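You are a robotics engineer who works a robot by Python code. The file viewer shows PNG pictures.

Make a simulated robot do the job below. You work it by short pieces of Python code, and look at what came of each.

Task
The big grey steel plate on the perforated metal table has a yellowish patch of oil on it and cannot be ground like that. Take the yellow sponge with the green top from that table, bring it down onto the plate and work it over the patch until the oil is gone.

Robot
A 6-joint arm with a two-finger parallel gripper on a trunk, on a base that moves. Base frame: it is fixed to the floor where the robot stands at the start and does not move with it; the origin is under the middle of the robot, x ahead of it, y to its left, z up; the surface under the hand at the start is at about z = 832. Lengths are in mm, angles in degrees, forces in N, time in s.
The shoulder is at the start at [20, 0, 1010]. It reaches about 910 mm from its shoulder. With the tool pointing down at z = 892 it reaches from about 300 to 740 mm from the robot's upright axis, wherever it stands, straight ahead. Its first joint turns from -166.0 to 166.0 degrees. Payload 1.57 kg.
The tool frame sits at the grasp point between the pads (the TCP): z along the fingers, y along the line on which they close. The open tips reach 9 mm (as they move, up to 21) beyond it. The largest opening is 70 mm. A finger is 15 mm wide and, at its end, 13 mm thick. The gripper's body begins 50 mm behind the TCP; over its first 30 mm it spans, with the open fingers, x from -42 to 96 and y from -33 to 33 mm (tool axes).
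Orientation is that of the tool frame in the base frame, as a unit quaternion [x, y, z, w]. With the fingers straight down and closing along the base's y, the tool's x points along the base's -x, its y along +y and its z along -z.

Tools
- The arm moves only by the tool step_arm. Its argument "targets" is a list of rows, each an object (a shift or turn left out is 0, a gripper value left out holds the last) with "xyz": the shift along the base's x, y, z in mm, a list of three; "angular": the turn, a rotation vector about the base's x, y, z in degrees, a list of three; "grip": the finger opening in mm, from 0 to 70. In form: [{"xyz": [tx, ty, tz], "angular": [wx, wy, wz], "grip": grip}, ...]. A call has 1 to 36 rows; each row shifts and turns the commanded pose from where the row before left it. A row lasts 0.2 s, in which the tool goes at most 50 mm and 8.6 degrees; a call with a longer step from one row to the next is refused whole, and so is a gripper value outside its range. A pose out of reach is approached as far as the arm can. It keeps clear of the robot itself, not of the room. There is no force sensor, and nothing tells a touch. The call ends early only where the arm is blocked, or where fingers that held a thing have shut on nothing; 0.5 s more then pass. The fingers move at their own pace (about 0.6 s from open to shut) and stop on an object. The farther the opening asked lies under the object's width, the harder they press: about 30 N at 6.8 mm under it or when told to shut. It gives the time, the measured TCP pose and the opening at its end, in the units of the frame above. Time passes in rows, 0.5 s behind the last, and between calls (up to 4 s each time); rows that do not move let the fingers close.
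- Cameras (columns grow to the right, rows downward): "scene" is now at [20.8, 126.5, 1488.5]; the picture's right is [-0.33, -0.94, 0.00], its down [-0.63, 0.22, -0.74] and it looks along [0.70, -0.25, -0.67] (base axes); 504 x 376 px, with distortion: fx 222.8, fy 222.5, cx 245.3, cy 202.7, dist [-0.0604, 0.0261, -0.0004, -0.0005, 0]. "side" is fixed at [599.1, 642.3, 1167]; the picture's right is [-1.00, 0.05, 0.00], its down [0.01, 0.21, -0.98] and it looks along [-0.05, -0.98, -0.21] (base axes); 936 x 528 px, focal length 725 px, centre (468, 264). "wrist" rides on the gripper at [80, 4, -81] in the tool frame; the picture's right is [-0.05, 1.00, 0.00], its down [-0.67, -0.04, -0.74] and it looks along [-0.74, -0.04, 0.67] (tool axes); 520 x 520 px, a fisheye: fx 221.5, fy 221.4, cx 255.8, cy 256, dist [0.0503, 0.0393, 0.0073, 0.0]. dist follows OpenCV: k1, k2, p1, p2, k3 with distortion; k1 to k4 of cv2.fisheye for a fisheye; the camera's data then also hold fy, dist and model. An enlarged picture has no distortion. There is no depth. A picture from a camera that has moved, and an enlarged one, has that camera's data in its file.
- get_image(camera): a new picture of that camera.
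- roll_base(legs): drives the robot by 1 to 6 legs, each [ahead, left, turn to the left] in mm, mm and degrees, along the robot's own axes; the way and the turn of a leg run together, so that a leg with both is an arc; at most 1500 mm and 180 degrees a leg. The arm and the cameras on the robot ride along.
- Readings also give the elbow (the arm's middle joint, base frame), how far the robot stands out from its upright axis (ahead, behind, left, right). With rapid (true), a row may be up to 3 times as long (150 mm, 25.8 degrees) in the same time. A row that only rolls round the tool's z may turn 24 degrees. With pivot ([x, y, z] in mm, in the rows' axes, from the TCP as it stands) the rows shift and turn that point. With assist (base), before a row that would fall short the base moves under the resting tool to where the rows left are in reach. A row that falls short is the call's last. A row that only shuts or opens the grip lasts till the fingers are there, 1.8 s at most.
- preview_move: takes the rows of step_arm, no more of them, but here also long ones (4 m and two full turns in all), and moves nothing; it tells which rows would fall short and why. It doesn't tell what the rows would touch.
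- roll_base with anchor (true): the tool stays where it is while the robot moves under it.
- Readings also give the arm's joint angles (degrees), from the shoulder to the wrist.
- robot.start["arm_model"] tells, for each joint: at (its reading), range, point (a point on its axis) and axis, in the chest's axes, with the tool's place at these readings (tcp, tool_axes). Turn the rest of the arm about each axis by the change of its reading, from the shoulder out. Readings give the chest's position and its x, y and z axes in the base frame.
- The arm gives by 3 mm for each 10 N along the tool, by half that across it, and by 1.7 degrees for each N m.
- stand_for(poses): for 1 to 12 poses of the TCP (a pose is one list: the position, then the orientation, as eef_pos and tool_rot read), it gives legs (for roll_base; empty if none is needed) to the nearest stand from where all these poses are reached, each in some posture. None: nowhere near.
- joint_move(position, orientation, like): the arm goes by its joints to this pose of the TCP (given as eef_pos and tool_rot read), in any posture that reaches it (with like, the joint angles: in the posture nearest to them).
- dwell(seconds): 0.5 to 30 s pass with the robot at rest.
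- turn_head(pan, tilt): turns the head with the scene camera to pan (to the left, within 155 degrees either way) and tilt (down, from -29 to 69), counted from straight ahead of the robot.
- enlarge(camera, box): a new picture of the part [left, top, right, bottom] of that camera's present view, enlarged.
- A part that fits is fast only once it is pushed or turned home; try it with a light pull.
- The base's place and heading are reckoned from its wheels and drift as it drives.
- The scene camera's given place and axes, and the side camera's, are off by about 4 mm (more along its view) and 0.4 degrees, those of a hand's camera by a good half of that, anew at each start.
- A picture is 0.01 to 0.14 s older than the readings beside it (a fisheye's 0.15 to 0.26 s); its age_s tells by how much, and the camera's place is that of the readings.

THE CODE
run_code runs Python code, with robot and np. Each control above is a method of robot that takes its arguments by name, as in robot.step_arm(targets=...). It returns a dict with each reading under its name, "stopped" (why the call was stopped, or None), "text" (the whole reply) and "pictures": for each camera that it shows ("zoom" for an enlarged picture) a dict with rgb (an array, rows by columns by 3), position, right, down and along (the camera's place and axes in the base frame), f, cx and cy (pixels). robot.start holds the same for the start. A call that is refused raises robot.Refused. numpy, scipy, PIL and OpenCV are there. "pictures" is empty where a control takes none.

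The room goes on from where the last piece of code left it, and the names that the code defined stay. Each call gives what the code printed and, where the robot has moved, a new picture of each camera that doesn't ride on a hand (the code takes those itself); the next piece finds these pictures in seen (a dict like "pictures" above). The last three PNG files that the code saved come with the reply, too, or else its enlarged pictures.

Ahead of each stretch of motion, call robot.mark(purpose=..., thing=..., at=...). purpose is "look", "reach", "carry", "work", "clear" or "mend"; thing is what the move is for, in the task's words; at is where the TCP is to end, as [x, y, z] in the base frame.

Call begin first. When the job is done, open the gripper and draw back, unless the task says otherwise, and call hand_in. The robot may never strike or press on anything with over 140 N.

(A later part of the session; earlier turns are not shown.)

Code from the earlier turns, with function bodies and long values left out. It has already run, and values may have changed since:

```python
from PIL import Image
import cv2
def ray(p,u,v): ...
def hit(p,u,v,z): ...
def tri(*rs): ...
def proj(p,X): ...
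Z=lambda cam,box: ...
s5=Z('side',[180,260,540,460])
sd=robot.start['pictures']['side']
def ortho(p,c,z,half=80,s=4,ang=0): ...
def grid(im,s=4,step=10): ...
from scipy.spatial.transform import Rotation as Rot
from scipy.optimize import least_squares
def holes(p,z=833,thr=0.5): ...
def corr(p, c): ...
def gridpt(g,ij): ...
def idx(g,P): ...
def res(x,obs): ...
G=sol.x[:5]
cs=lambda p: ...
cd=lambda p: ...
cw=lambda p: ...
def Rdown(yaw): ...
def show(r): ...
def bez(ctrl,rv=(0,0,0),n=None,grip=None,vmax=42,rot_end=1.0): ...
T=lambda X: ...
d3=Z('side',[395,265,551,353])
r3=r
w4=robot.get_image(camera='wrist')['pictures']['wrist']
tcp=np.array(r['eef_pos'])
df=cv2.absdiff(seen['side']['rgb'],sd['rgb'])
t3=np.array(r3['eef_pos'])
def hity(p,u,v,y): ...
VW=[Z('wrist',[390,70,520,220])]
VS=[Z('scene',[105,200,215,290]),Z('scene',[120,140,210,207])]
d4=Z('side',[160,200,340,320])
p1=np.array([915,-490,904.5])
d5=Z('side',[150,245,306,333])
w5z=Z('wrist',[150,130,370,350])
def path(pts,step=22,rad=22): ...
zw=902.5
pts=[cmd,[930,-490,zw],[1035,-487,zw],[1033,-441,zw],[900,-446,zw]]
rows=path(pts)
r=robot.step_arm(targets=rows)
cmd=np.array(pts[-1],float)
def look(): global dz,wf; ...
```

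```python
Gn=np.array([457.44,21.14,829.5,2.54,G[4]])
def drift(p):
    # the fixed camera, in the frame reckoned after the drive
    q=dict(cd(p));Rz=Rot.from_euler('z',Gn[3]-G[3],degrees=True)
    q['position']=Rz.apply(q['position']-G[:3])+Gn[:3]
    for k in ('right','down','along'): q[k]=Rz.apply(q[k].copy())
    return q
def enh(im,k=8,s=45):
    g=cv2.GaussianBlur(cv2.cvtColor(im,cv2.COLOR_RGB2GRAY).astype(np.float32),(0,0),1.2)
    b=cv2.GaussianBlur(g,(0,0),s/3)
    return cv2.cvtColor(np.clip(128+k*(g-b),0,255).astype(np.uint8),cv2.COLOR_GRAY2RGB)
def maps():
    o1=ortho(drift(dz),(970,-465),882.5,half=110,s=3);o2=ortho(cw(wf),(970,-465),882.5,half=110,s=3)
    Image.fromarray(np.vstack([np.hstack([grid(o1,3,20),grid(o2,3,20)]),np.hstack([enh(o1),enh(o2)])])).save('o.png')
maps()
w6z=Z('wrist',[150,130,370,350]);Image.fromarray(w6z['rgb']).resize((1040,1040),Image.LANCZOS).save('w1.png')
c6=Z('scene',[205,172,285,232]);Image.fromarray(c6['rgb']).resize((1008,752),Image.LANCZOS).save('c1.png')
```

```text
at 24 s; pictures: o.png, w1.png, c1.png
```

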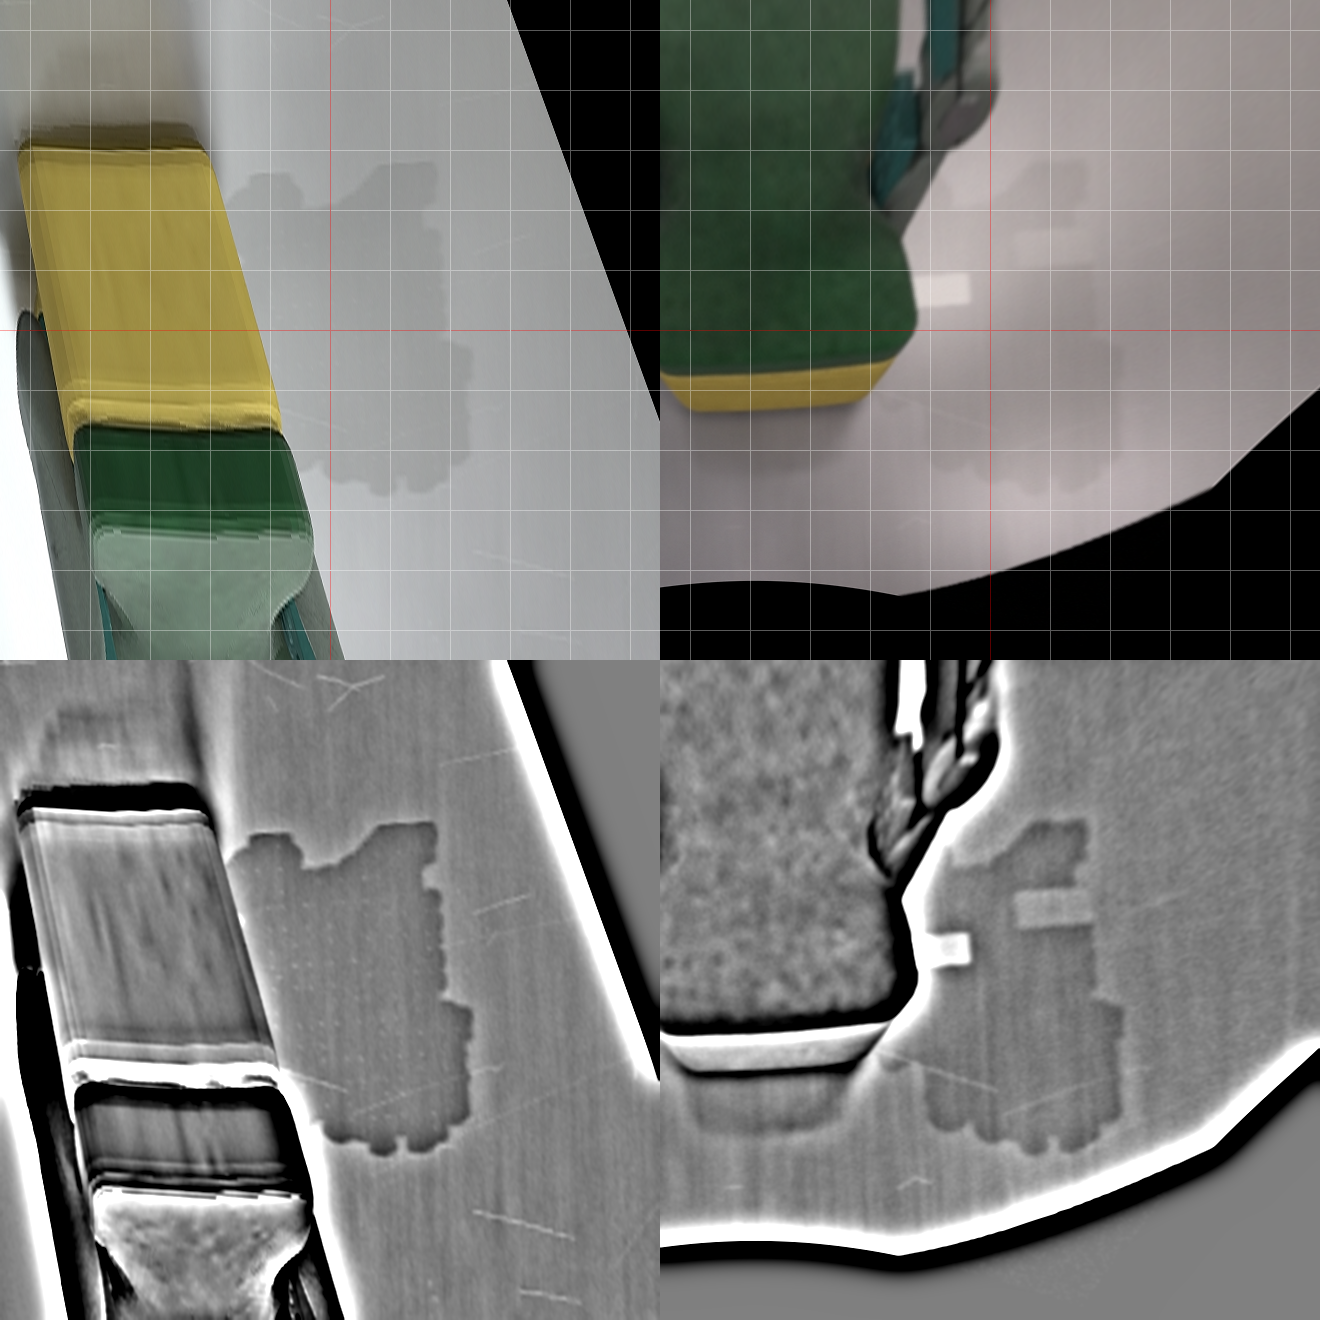

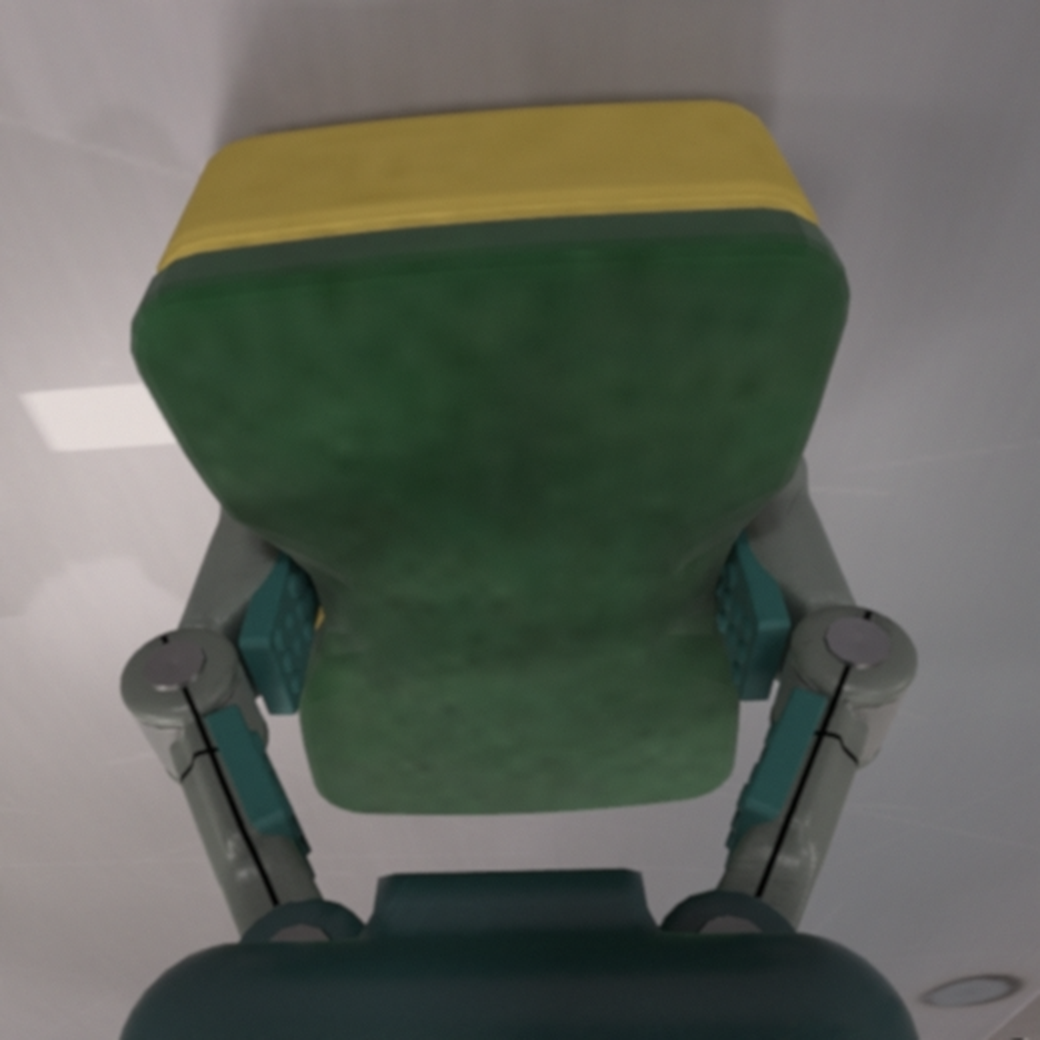

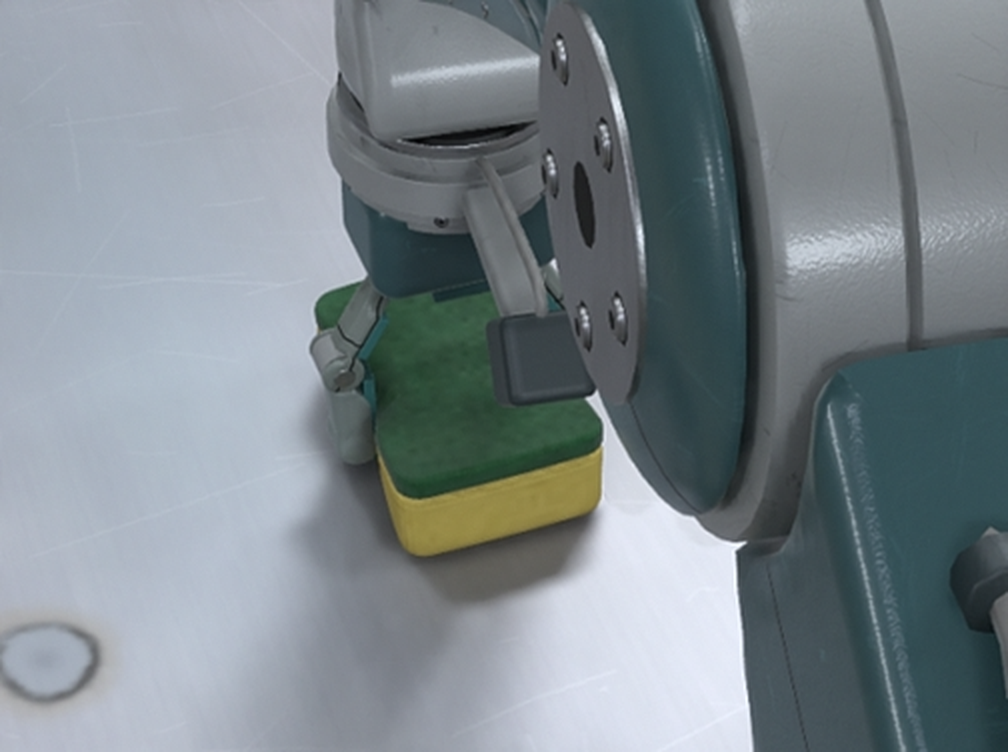

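```python
dzA,wfA=dz,wf
pts=[cmd,[915,-421,zw],[1035,-419,zw],[1036,-449,zw],[912,-452,zw],[913,-482,zw],[1037,-479,zw],[1038,-509,zw],[885,-512,zw]]
rows=path(pts);print(len(rows),robot.preview_move(targets=rows)['text'])
robot.mark(purpose='work',thing='patch of oil on the steel plate',at=pts[-1])
r=robot.step_arm(targets=rows);show(r);cmd=np.array(pts[-1],float)
look();maps()
```

```text
30 every row is in reach
stopped None
time_s 30.1
eef_pos [882.7, -512.1, 904.7]
tool_rot [0.72, -0.694, 0.001, -0.005]
gripper_width 51.0
joint angles [5.4, 34.1, 0.0, 94.1, -0.5, 51.4, -4.9]
robot x, y, heading [855.8, -1070.0, 92.1]
stands out [607.0, 363.0, 333.0, 336.0]
tilt,yaw [-0.49 -0.32 92.11]
at 30 s; pictures: scene, side, d1.png, w1.png, o.png
```

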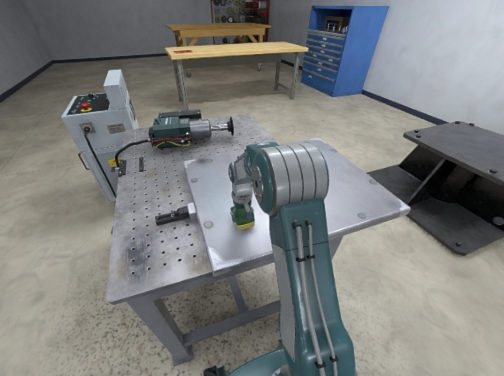

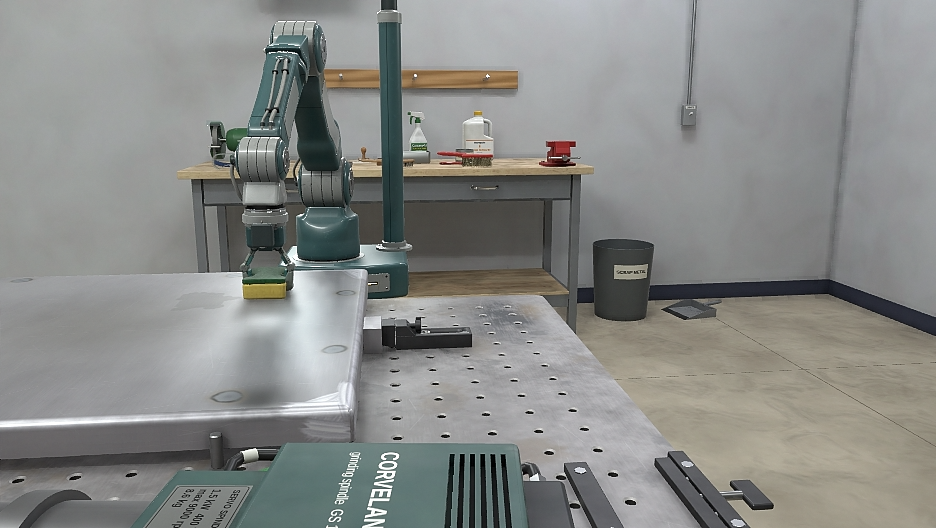

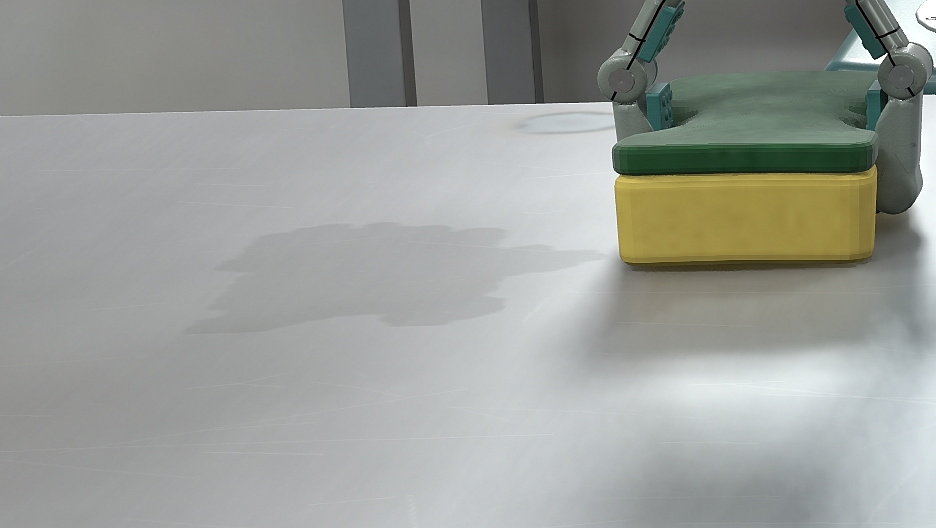

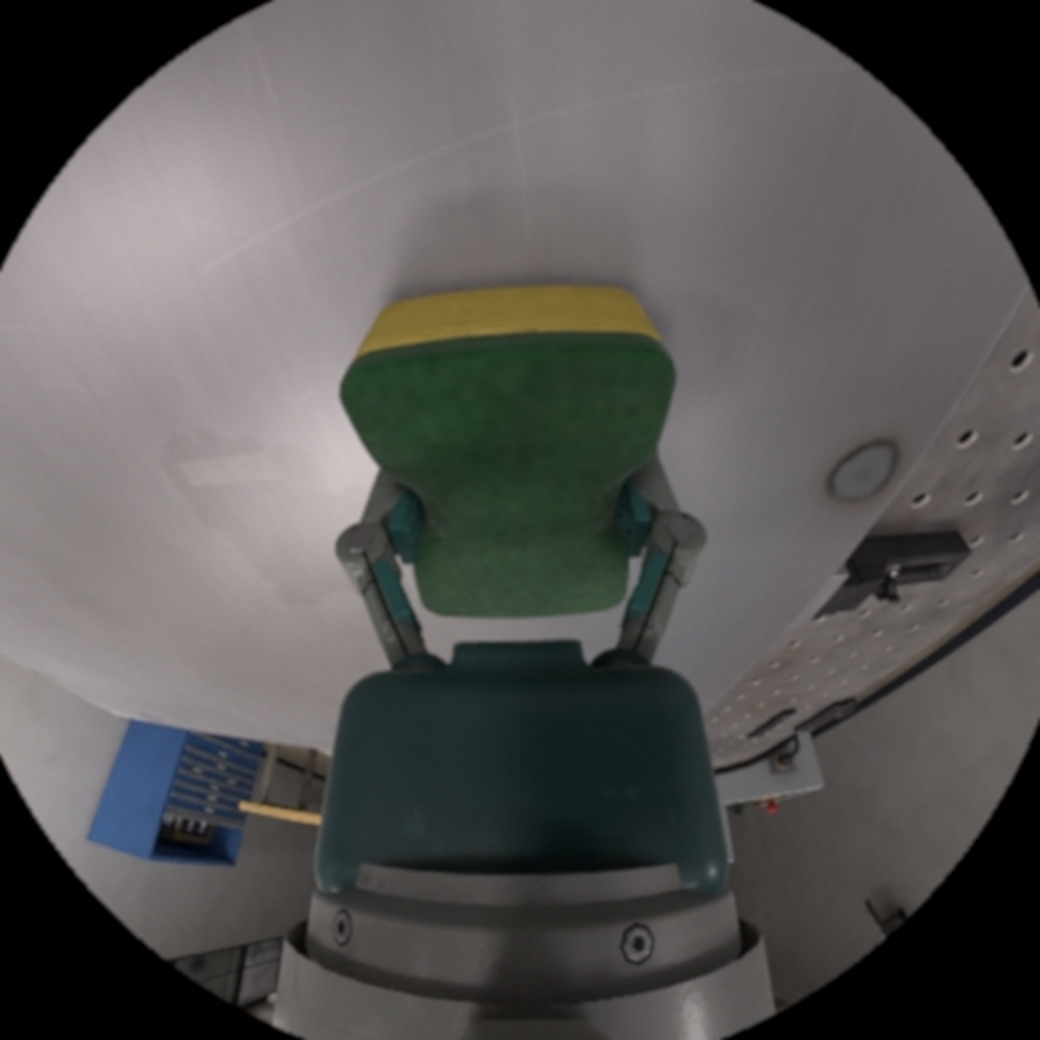

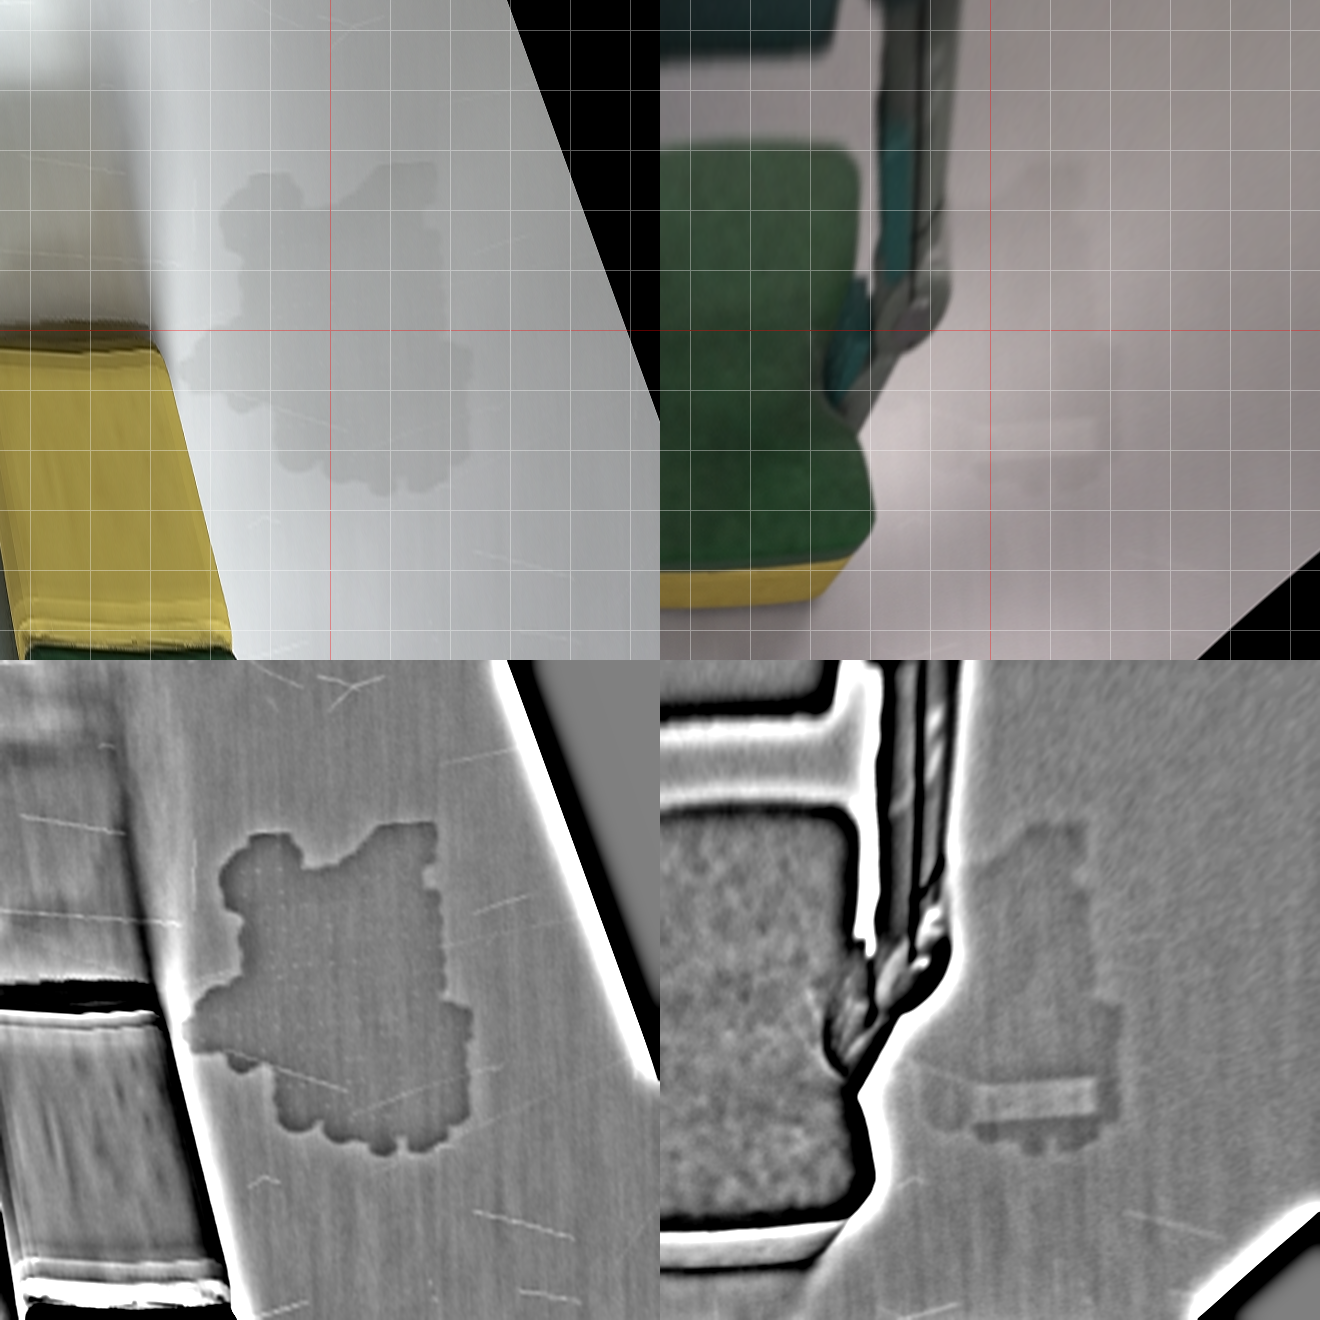

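```python
def contrast(p):
    im=p['rgb'].astype(float);out=[]
    for (u0,u1,vi,vo) in [(215,255,(322,329),(338,345)),(400,440,(315,322),(330,337)),(320,365,(305,312),(321,328)),(305,335,(230,236),(215,221)),(430,480,(232,238),(216,222)),(260,280,(238,244),(222,228))]:
        out.append(im[vi[0]:vi[1],u0:u1].mean((0,1))/im[vo[0]:vo[1],u0:u1].mean((0,1)))
    return np.round(100*(1-np.array(out)),1).tolist()
print('after 2 strokes',contrast(dzA));print('after 6 strokes',contrast(dz));dzB=dz
r=robot.dwell(seconds=10);look();print('after wait',contrast(dz));maps()
```

```text
after 2 strokes [[5.5, 5.5, 5.7], [8.8, 8.8, 9.5], [7.2, 7.0, 7.8], [8.0, 7.9, 8.8], [9.5, 9.7, 10.5], [8.2, 7.9, 8.9]]
after 6 strokes [[2.9, 2.7, 3.2], [6.9, 6.8, 7.2], [5.7, 5.6, 6.0], [6.1, 6.4, 6.7], [8.3, 8.4, 8.9], [6.3, 6.0, 6.7]]
after wait [[0.2, 0.1, -0.1], [3.0, 3.2, 3.3], [2.3, 2.3, 2.3], [2.5, 2.5, 3.1], [4.3, 4.3, 4.6], [2.7, 2.5, 3.1]]
at 40 s; pictures: scene, side, d1.png, w1.png, o.png
```

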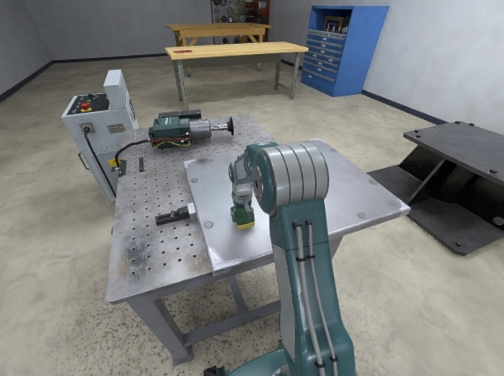

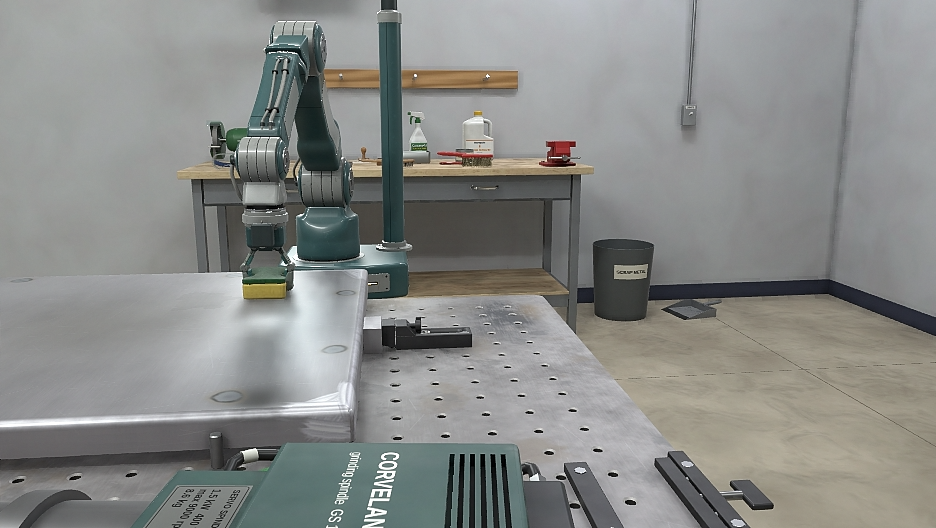

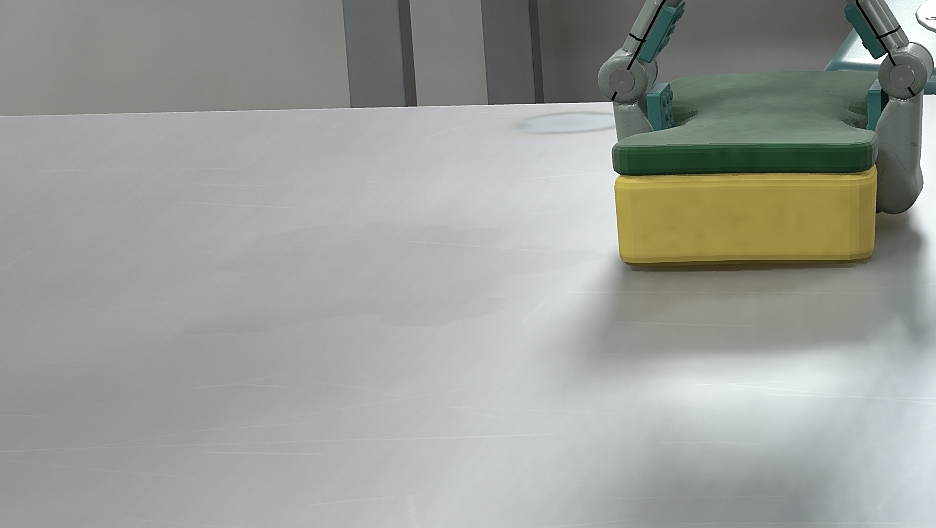

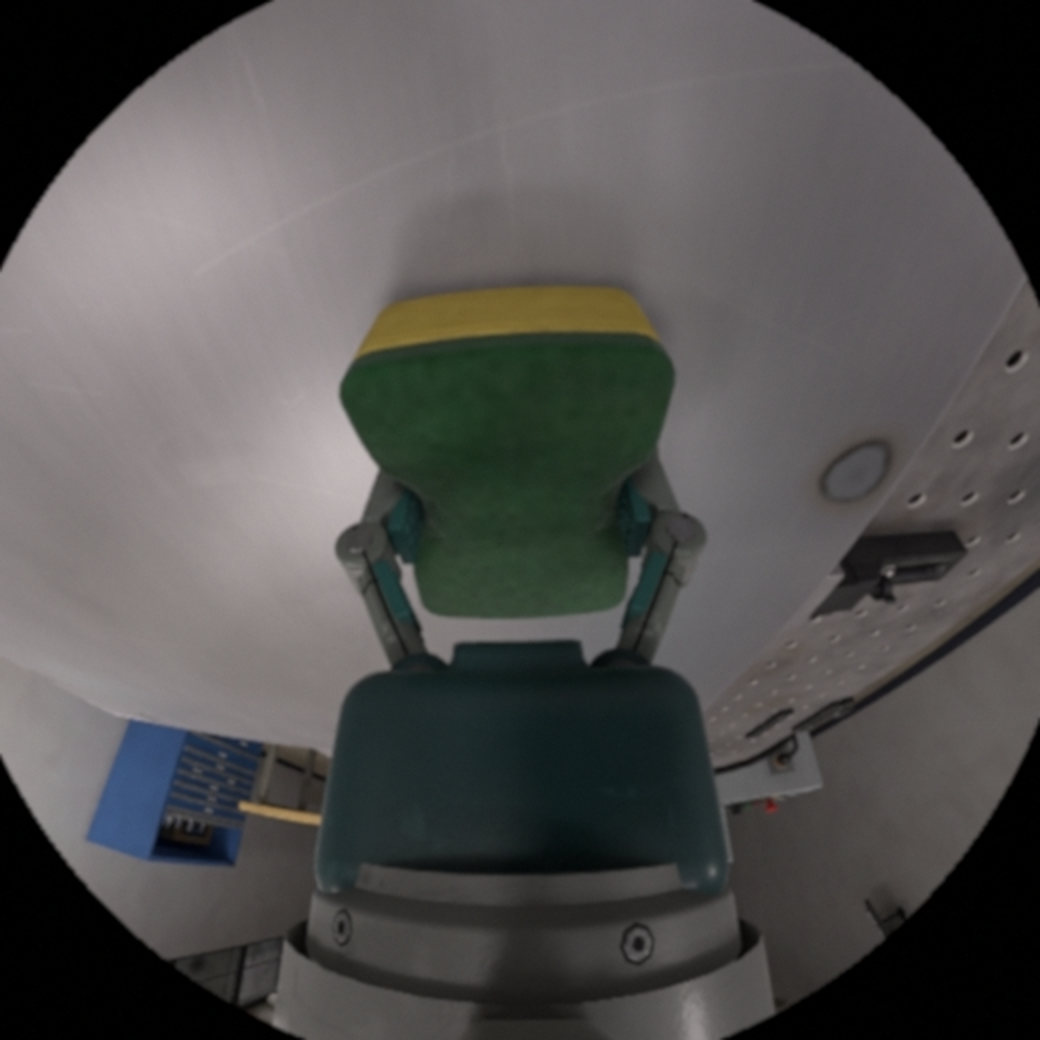

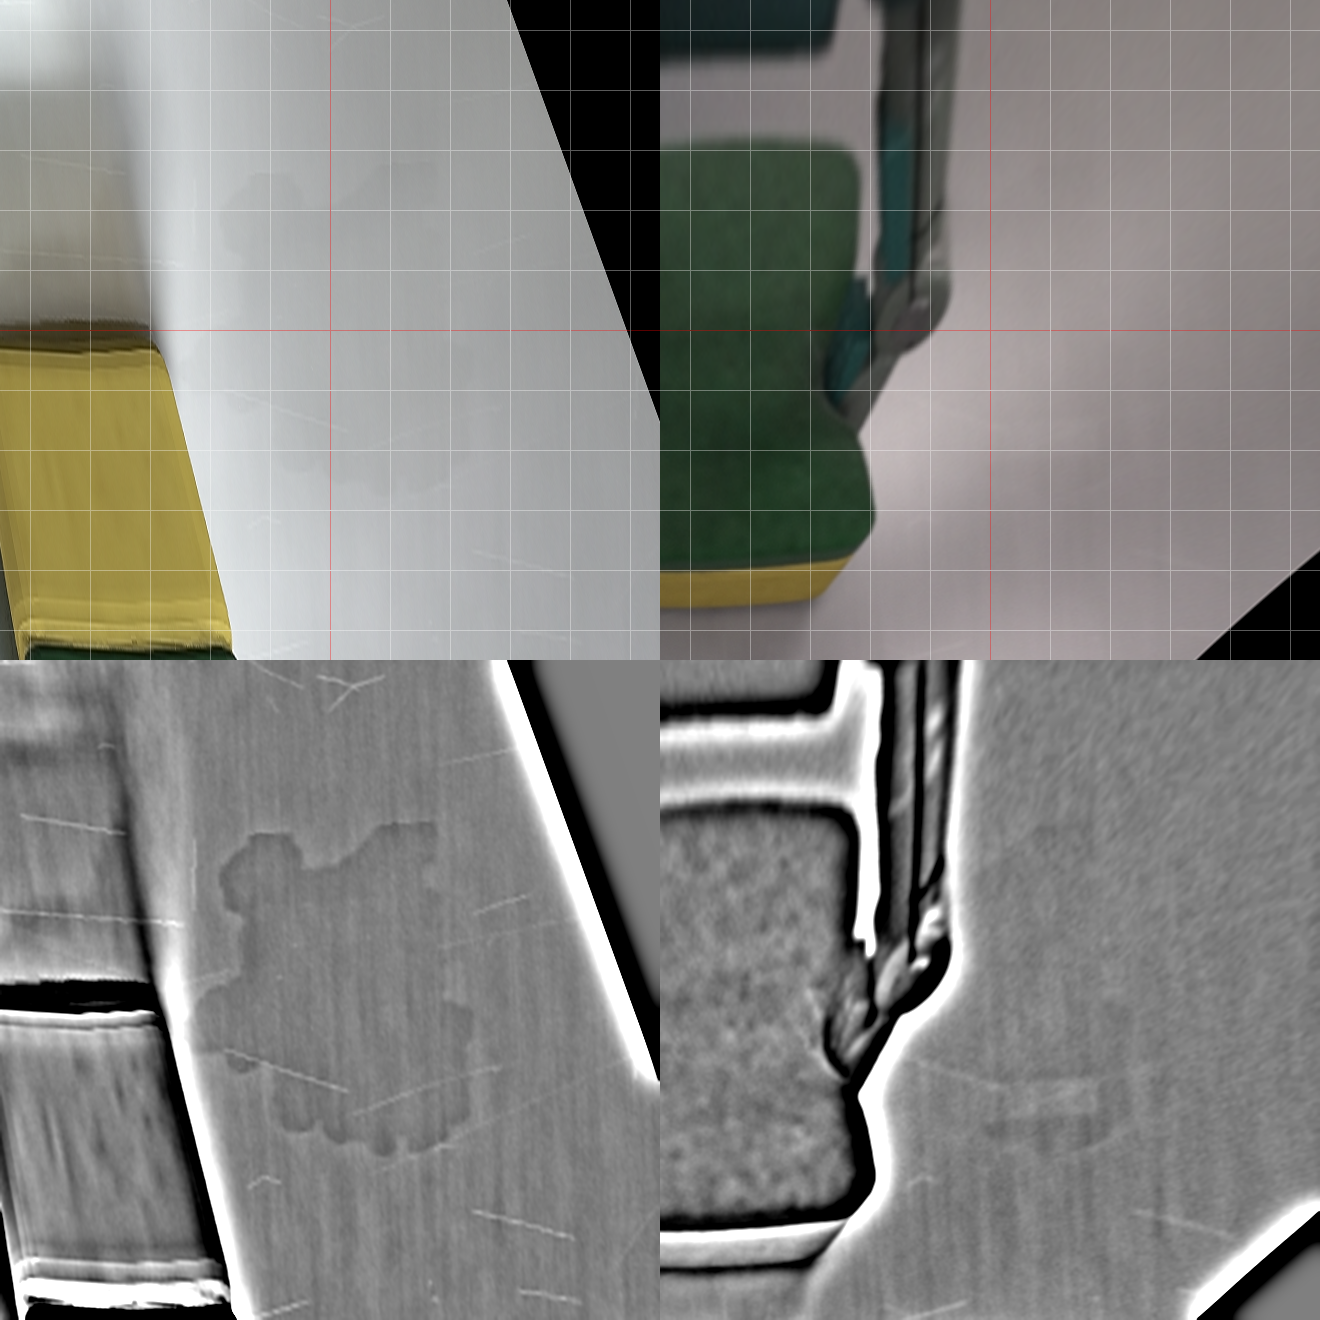

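```python
c7=Z('scene',[95,185,255,305])
o=grid(ortho(cs(c7),(590,-545),832,half=220,s=2),2,20)
cv2.rectangle(o,(440-66,440-95),(440+66,440+95),(255,255,0),1)
Image.fromarray(o).save('o.png')
p1=np.array([590,-545,854.])
pts=[cmd,[880,-512,965],[590,-545,965],[590,-545,866]]
rows=path(pts,step=38,rad=70)+[{'xyz':[0,0,-8]},{'xyz':[0,0,-4]}]
print(cmd+np.cumsum([q['xyz'] for q in rows],0),robot.preview_move(targets=rows)['text'])
```

```text
[[ 884.03 -512.    914.63]
 [ 881.48 -512.05  940.55]
 [ 858.99 -514.4   964.  ]
 [ 824.52 -518.31  965.  ]
 [ 789.98 -522.24  965.  ]
 [ 755.44 -526.17  965.  ]
 [ 720.91 -530.1   965.  ]
 [ 686.37 -534.03  965.  ]
 [ 651.83 -537.96  965.  ]
 [ 617.63 -541.86  961.8 ]
 [ 593.6  -544.59  938.6 ]
 [ 590.   -545.    904.24]
 [ 590.   -545.    878.17]
 [ 590.   -545.    866.  ]
 [ 590.   -545.    858.  ]
 [ 590.   -545.    854.  ]] every row is in reach
at 40 s; pictures: scene, side, o.png
```

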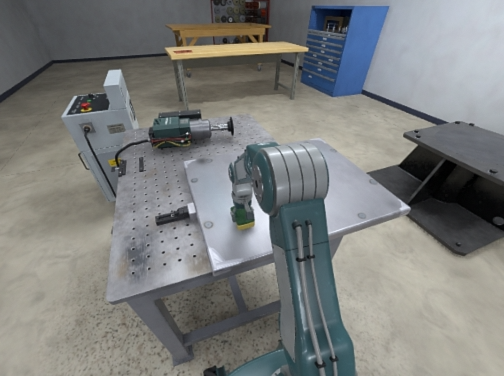

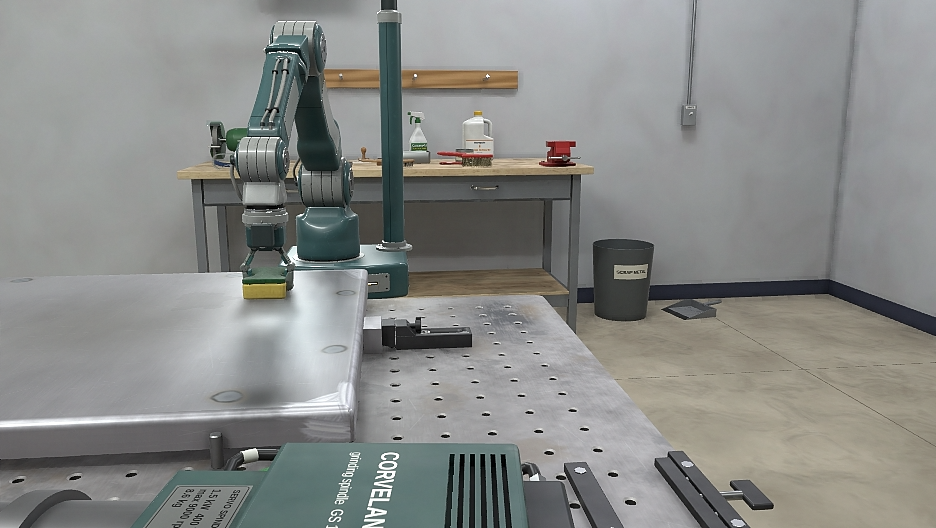

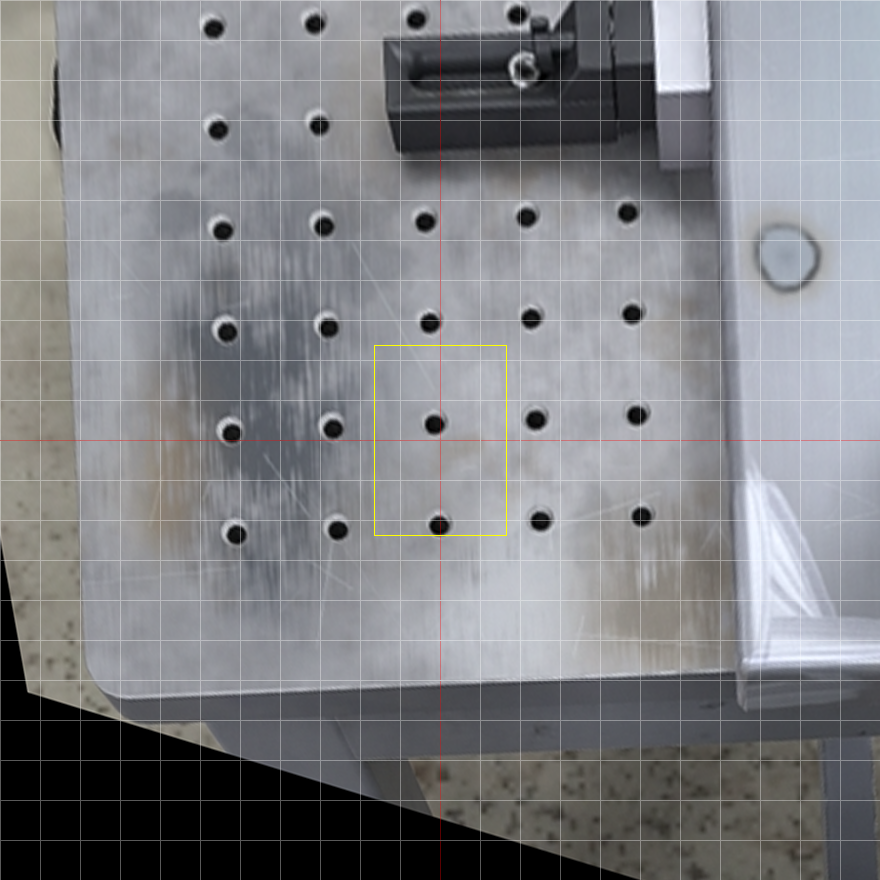

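```python
robot.mark(purpose='carry',thing='yellow sponge with the green top',at=p1.tolist())
r=robot.step_arm(targets=rows);show(r);cmd=p1.copy()
dz=Z('side',[120,250,380,396]);Image.fromarray(np.vstack([dz['rgb'],enh(dz['rgb'])])).save('d1.png')
d8=Z('side',[390,250,546,338]);Image.fromarray(d8['rgb']).save('d2.png')
c8=Z('scene',[200,130,400,280]);Image.fromarray(c8['rgb']).resize((1008,752),Image.LANCZOS).save('c1.png')
```

```text
stopped None
time_s 43.6
eef_pos [586.1, -545.1, 855.1]
tool_rot [0.72, -0.694, -0.002, -0.003]
gripper_width 51.0
joint angles [-25.4, 42.7, 0.0, 87.6, -0.2, 49.5, 25.7]
robot x, y, heading [855.8, -1070.0, 92.1]
stands out [595.0, 364.0, 334.0, 336.0]
tilt,yaw [-0.09 -0.4  92.11]
at 44 s; pictures: scene, side, d1.png, d2.png, c1.png
```

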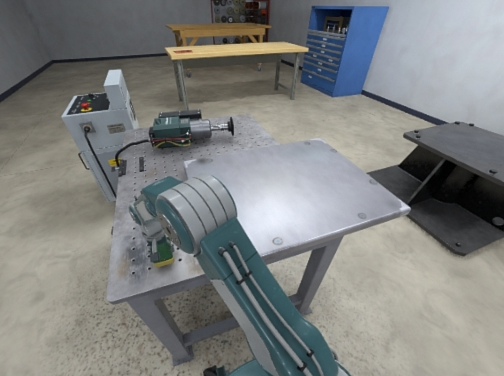

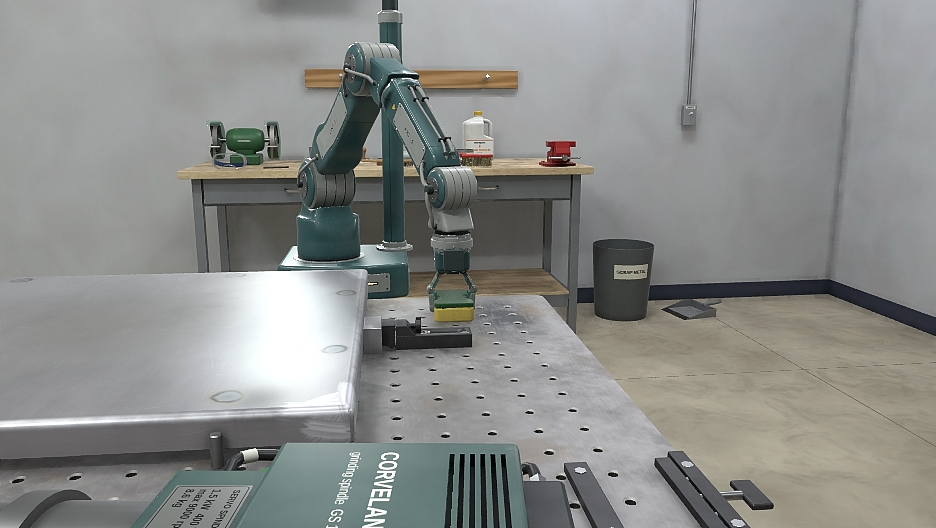

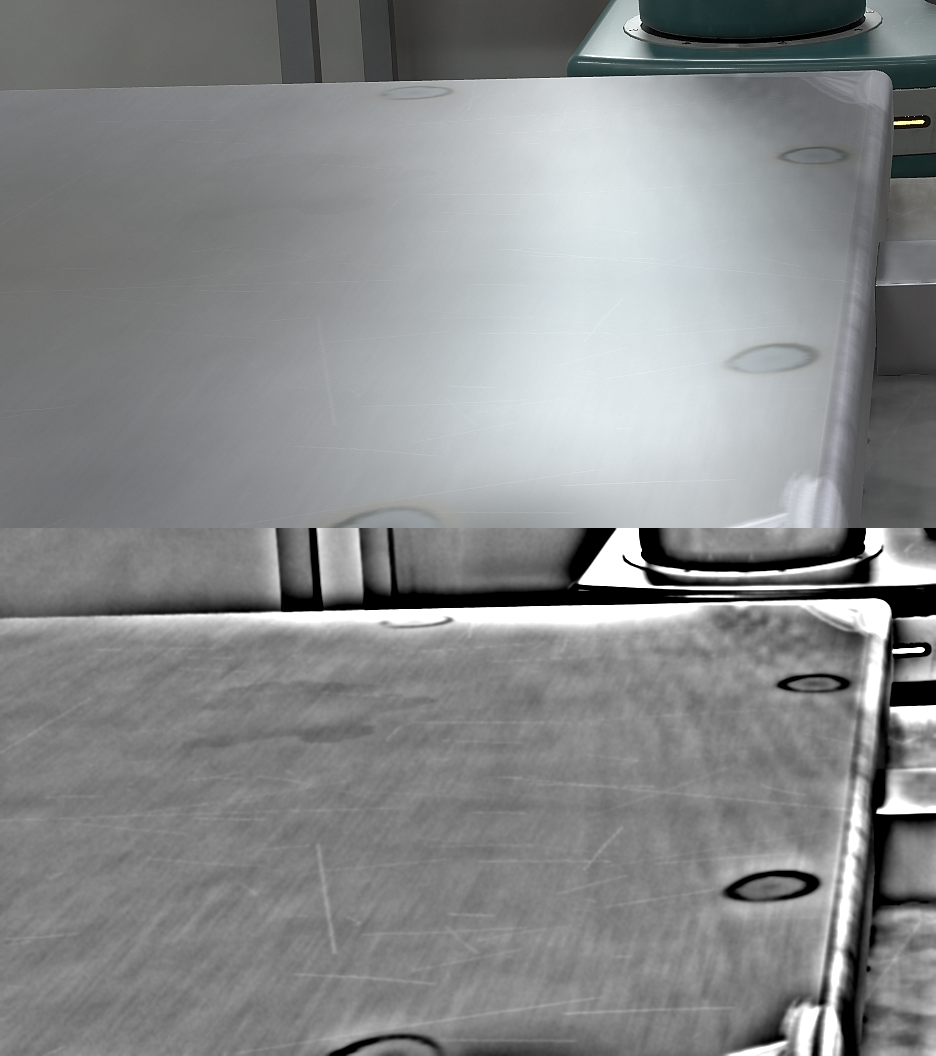

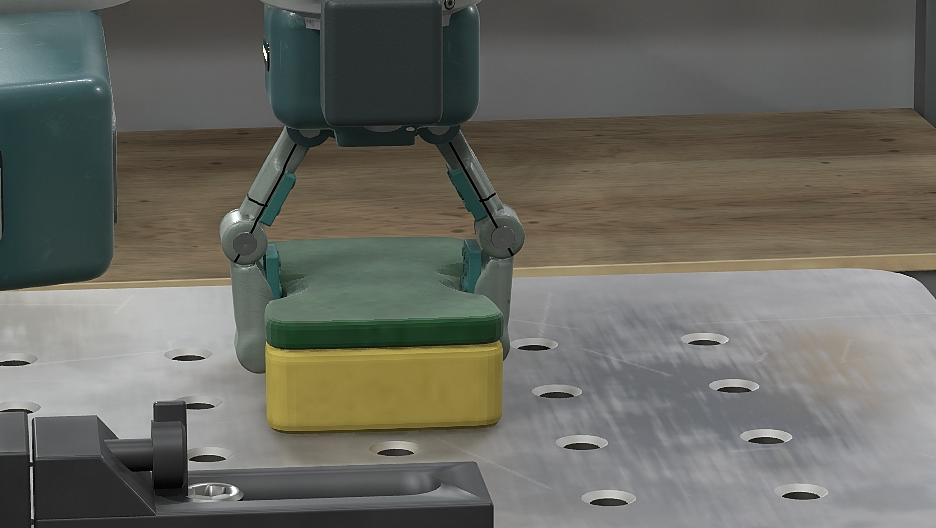

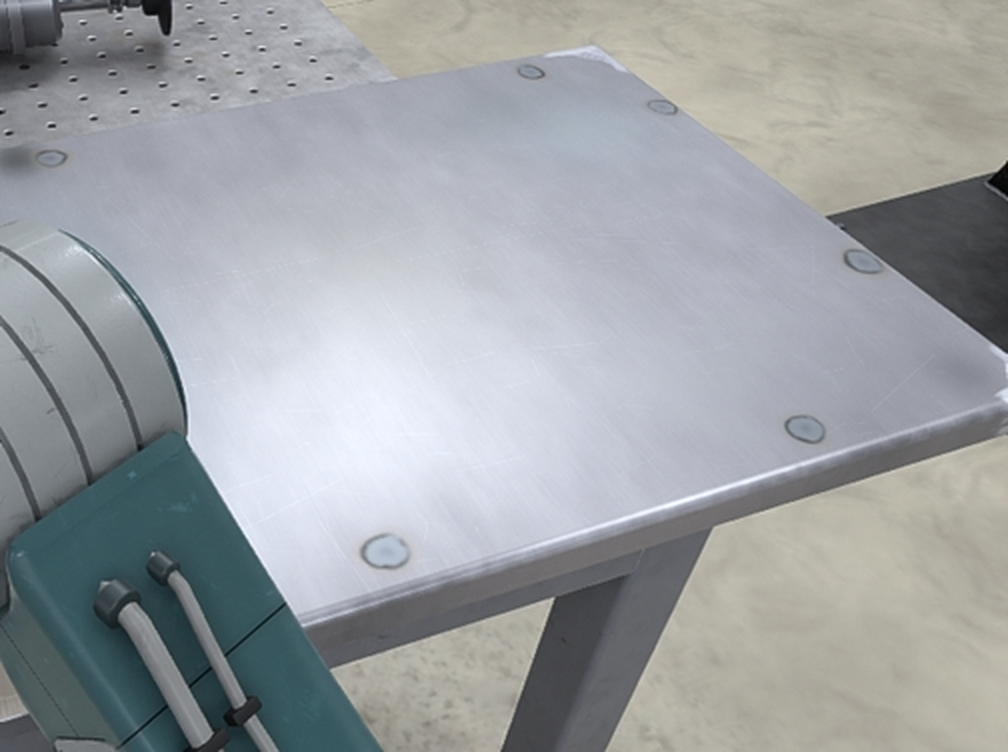

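```python
robot.mark(purpose='clear',thing='yellow sponge with the green top',at=[586,-545,995])
r=robot.step_arm(targets=[{'grip':70},{}]+bez([[0,0,0],[0,0,140]],n=7));show(r)
dz=Z('side',[140,255,296,343]);Image.fromarray(np.vstack([dz['rgb'],enh(dz['rgb'])])).save('d1.png')
d8=Z('side',[390,250,546,338]);Image.fromarray(d8['rgb']).save('d2.png')
c8=Z('scene',[230,175,310,235]);Image.fromarray(c8['rgb']).resize((1008,752),Image.LANCZOS).save('c1.png')
```

```text
stopped None
time_s 46.7
eef_pos [586.1, -544.8, 995.8]
tool_rot [0.72, -0.694, -0.001, -0.003]
gripper_width 69.3
joint angles [-25.4, 32.6, 0.0, 80.5, -0.2, 66.7, 25.6]
robot x, y, heading [855.8, -1070.1, 92.1]
stands out [591.0, 364.0, 334.0, 336.0]
tilt,yaw [-0.17 -0.32 92.11]
at 47 s; pictures: scene, side, d1.png, d2.png, c1.png
```

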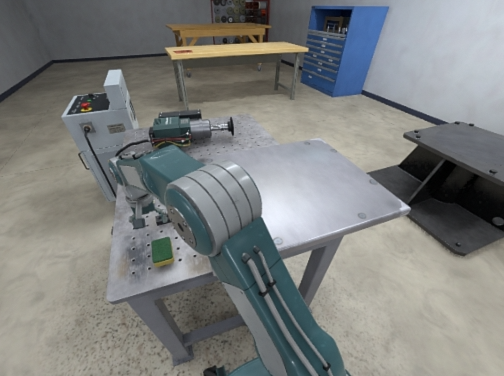

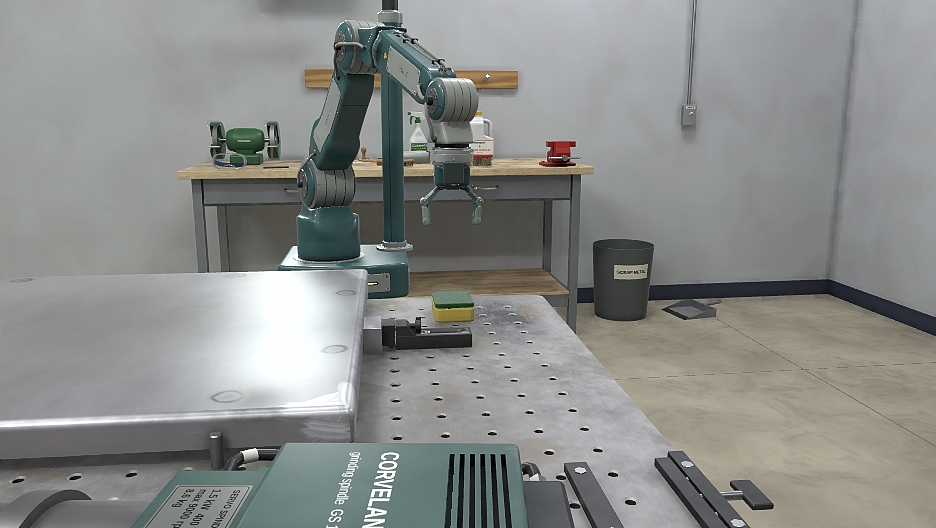

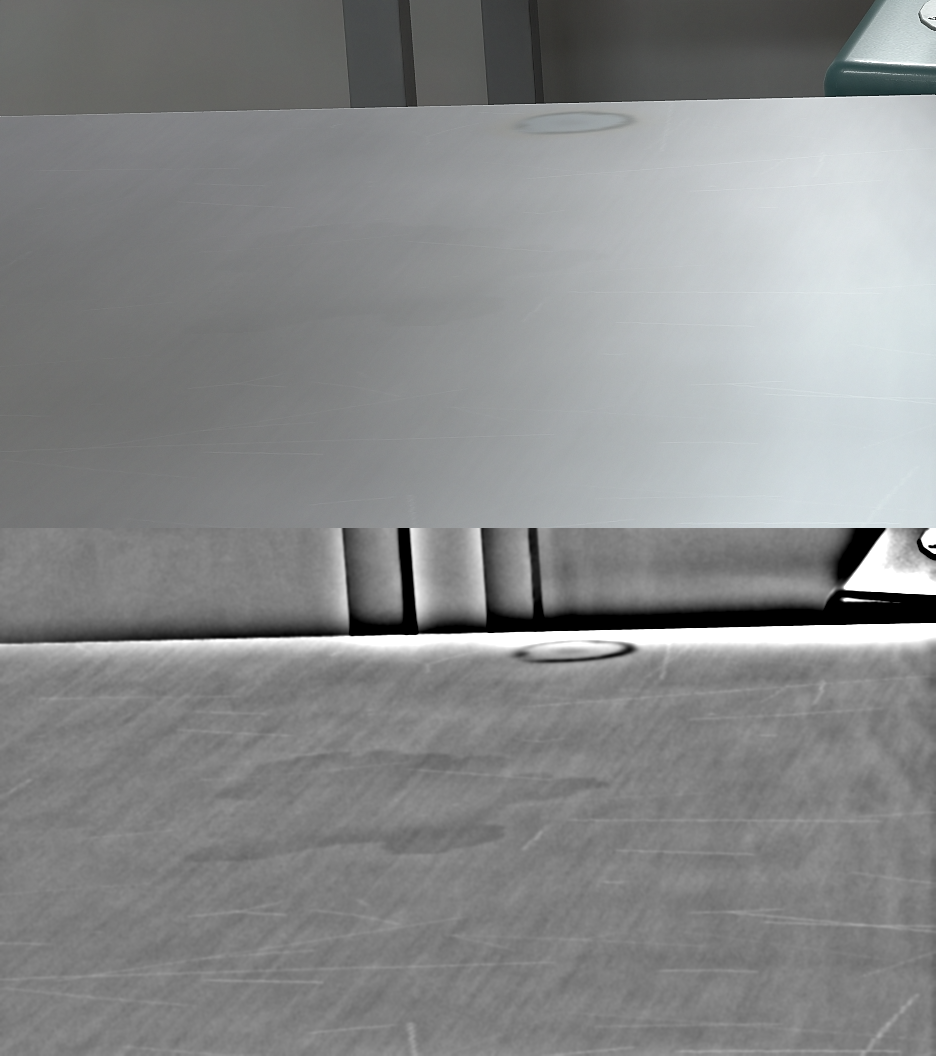

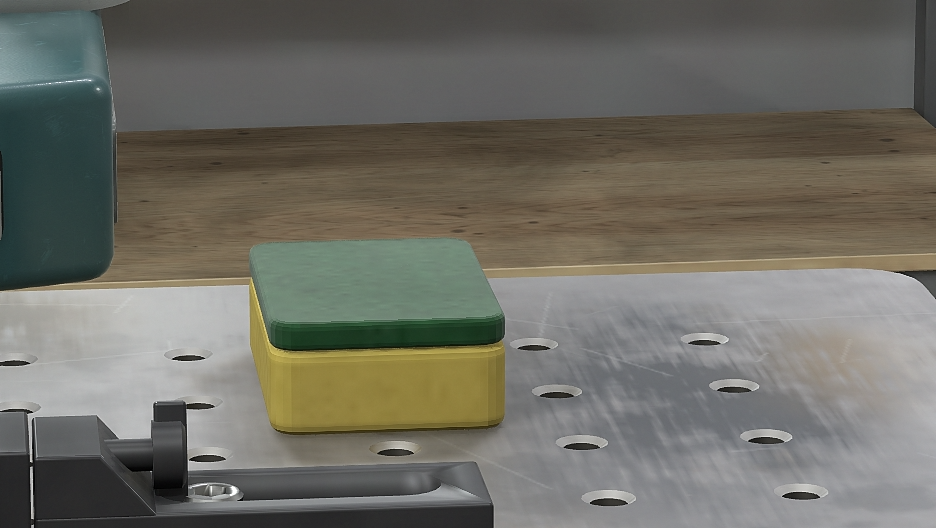

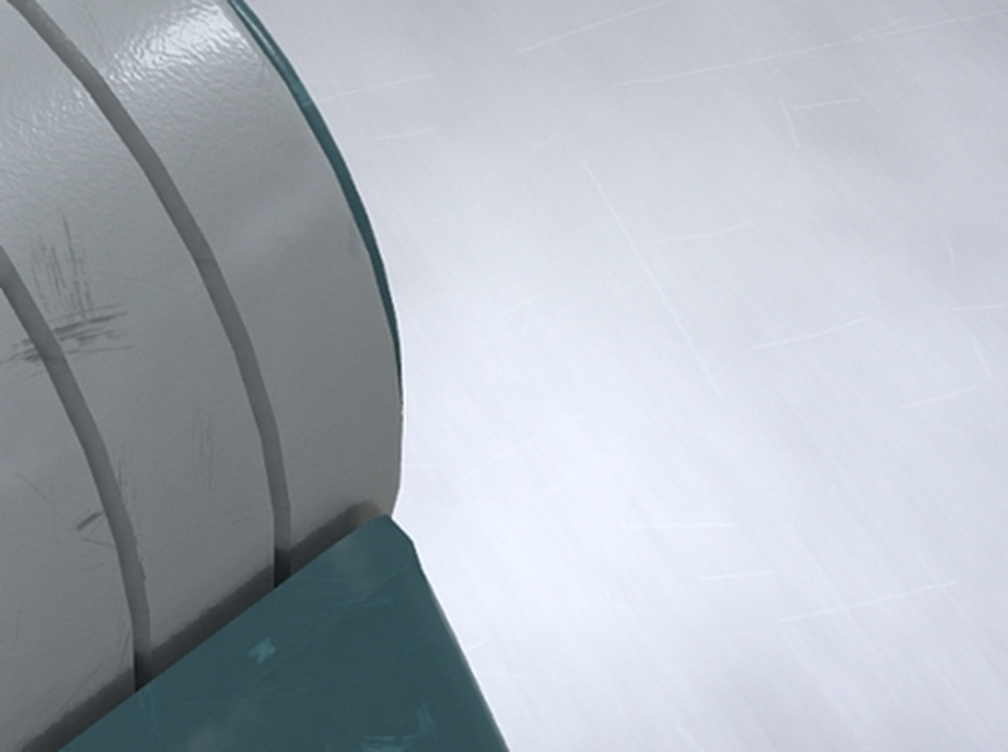

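```python
r=robot.dwell(seconds=6)
dz=Z('side',[140,255,296,343]);Image.fromarray(np.vstack([dz['rgb'],enh(dz['rgb'])])).save('d1.png')
```

```text
at 53 s; pictures: scene, side, d1.png
```

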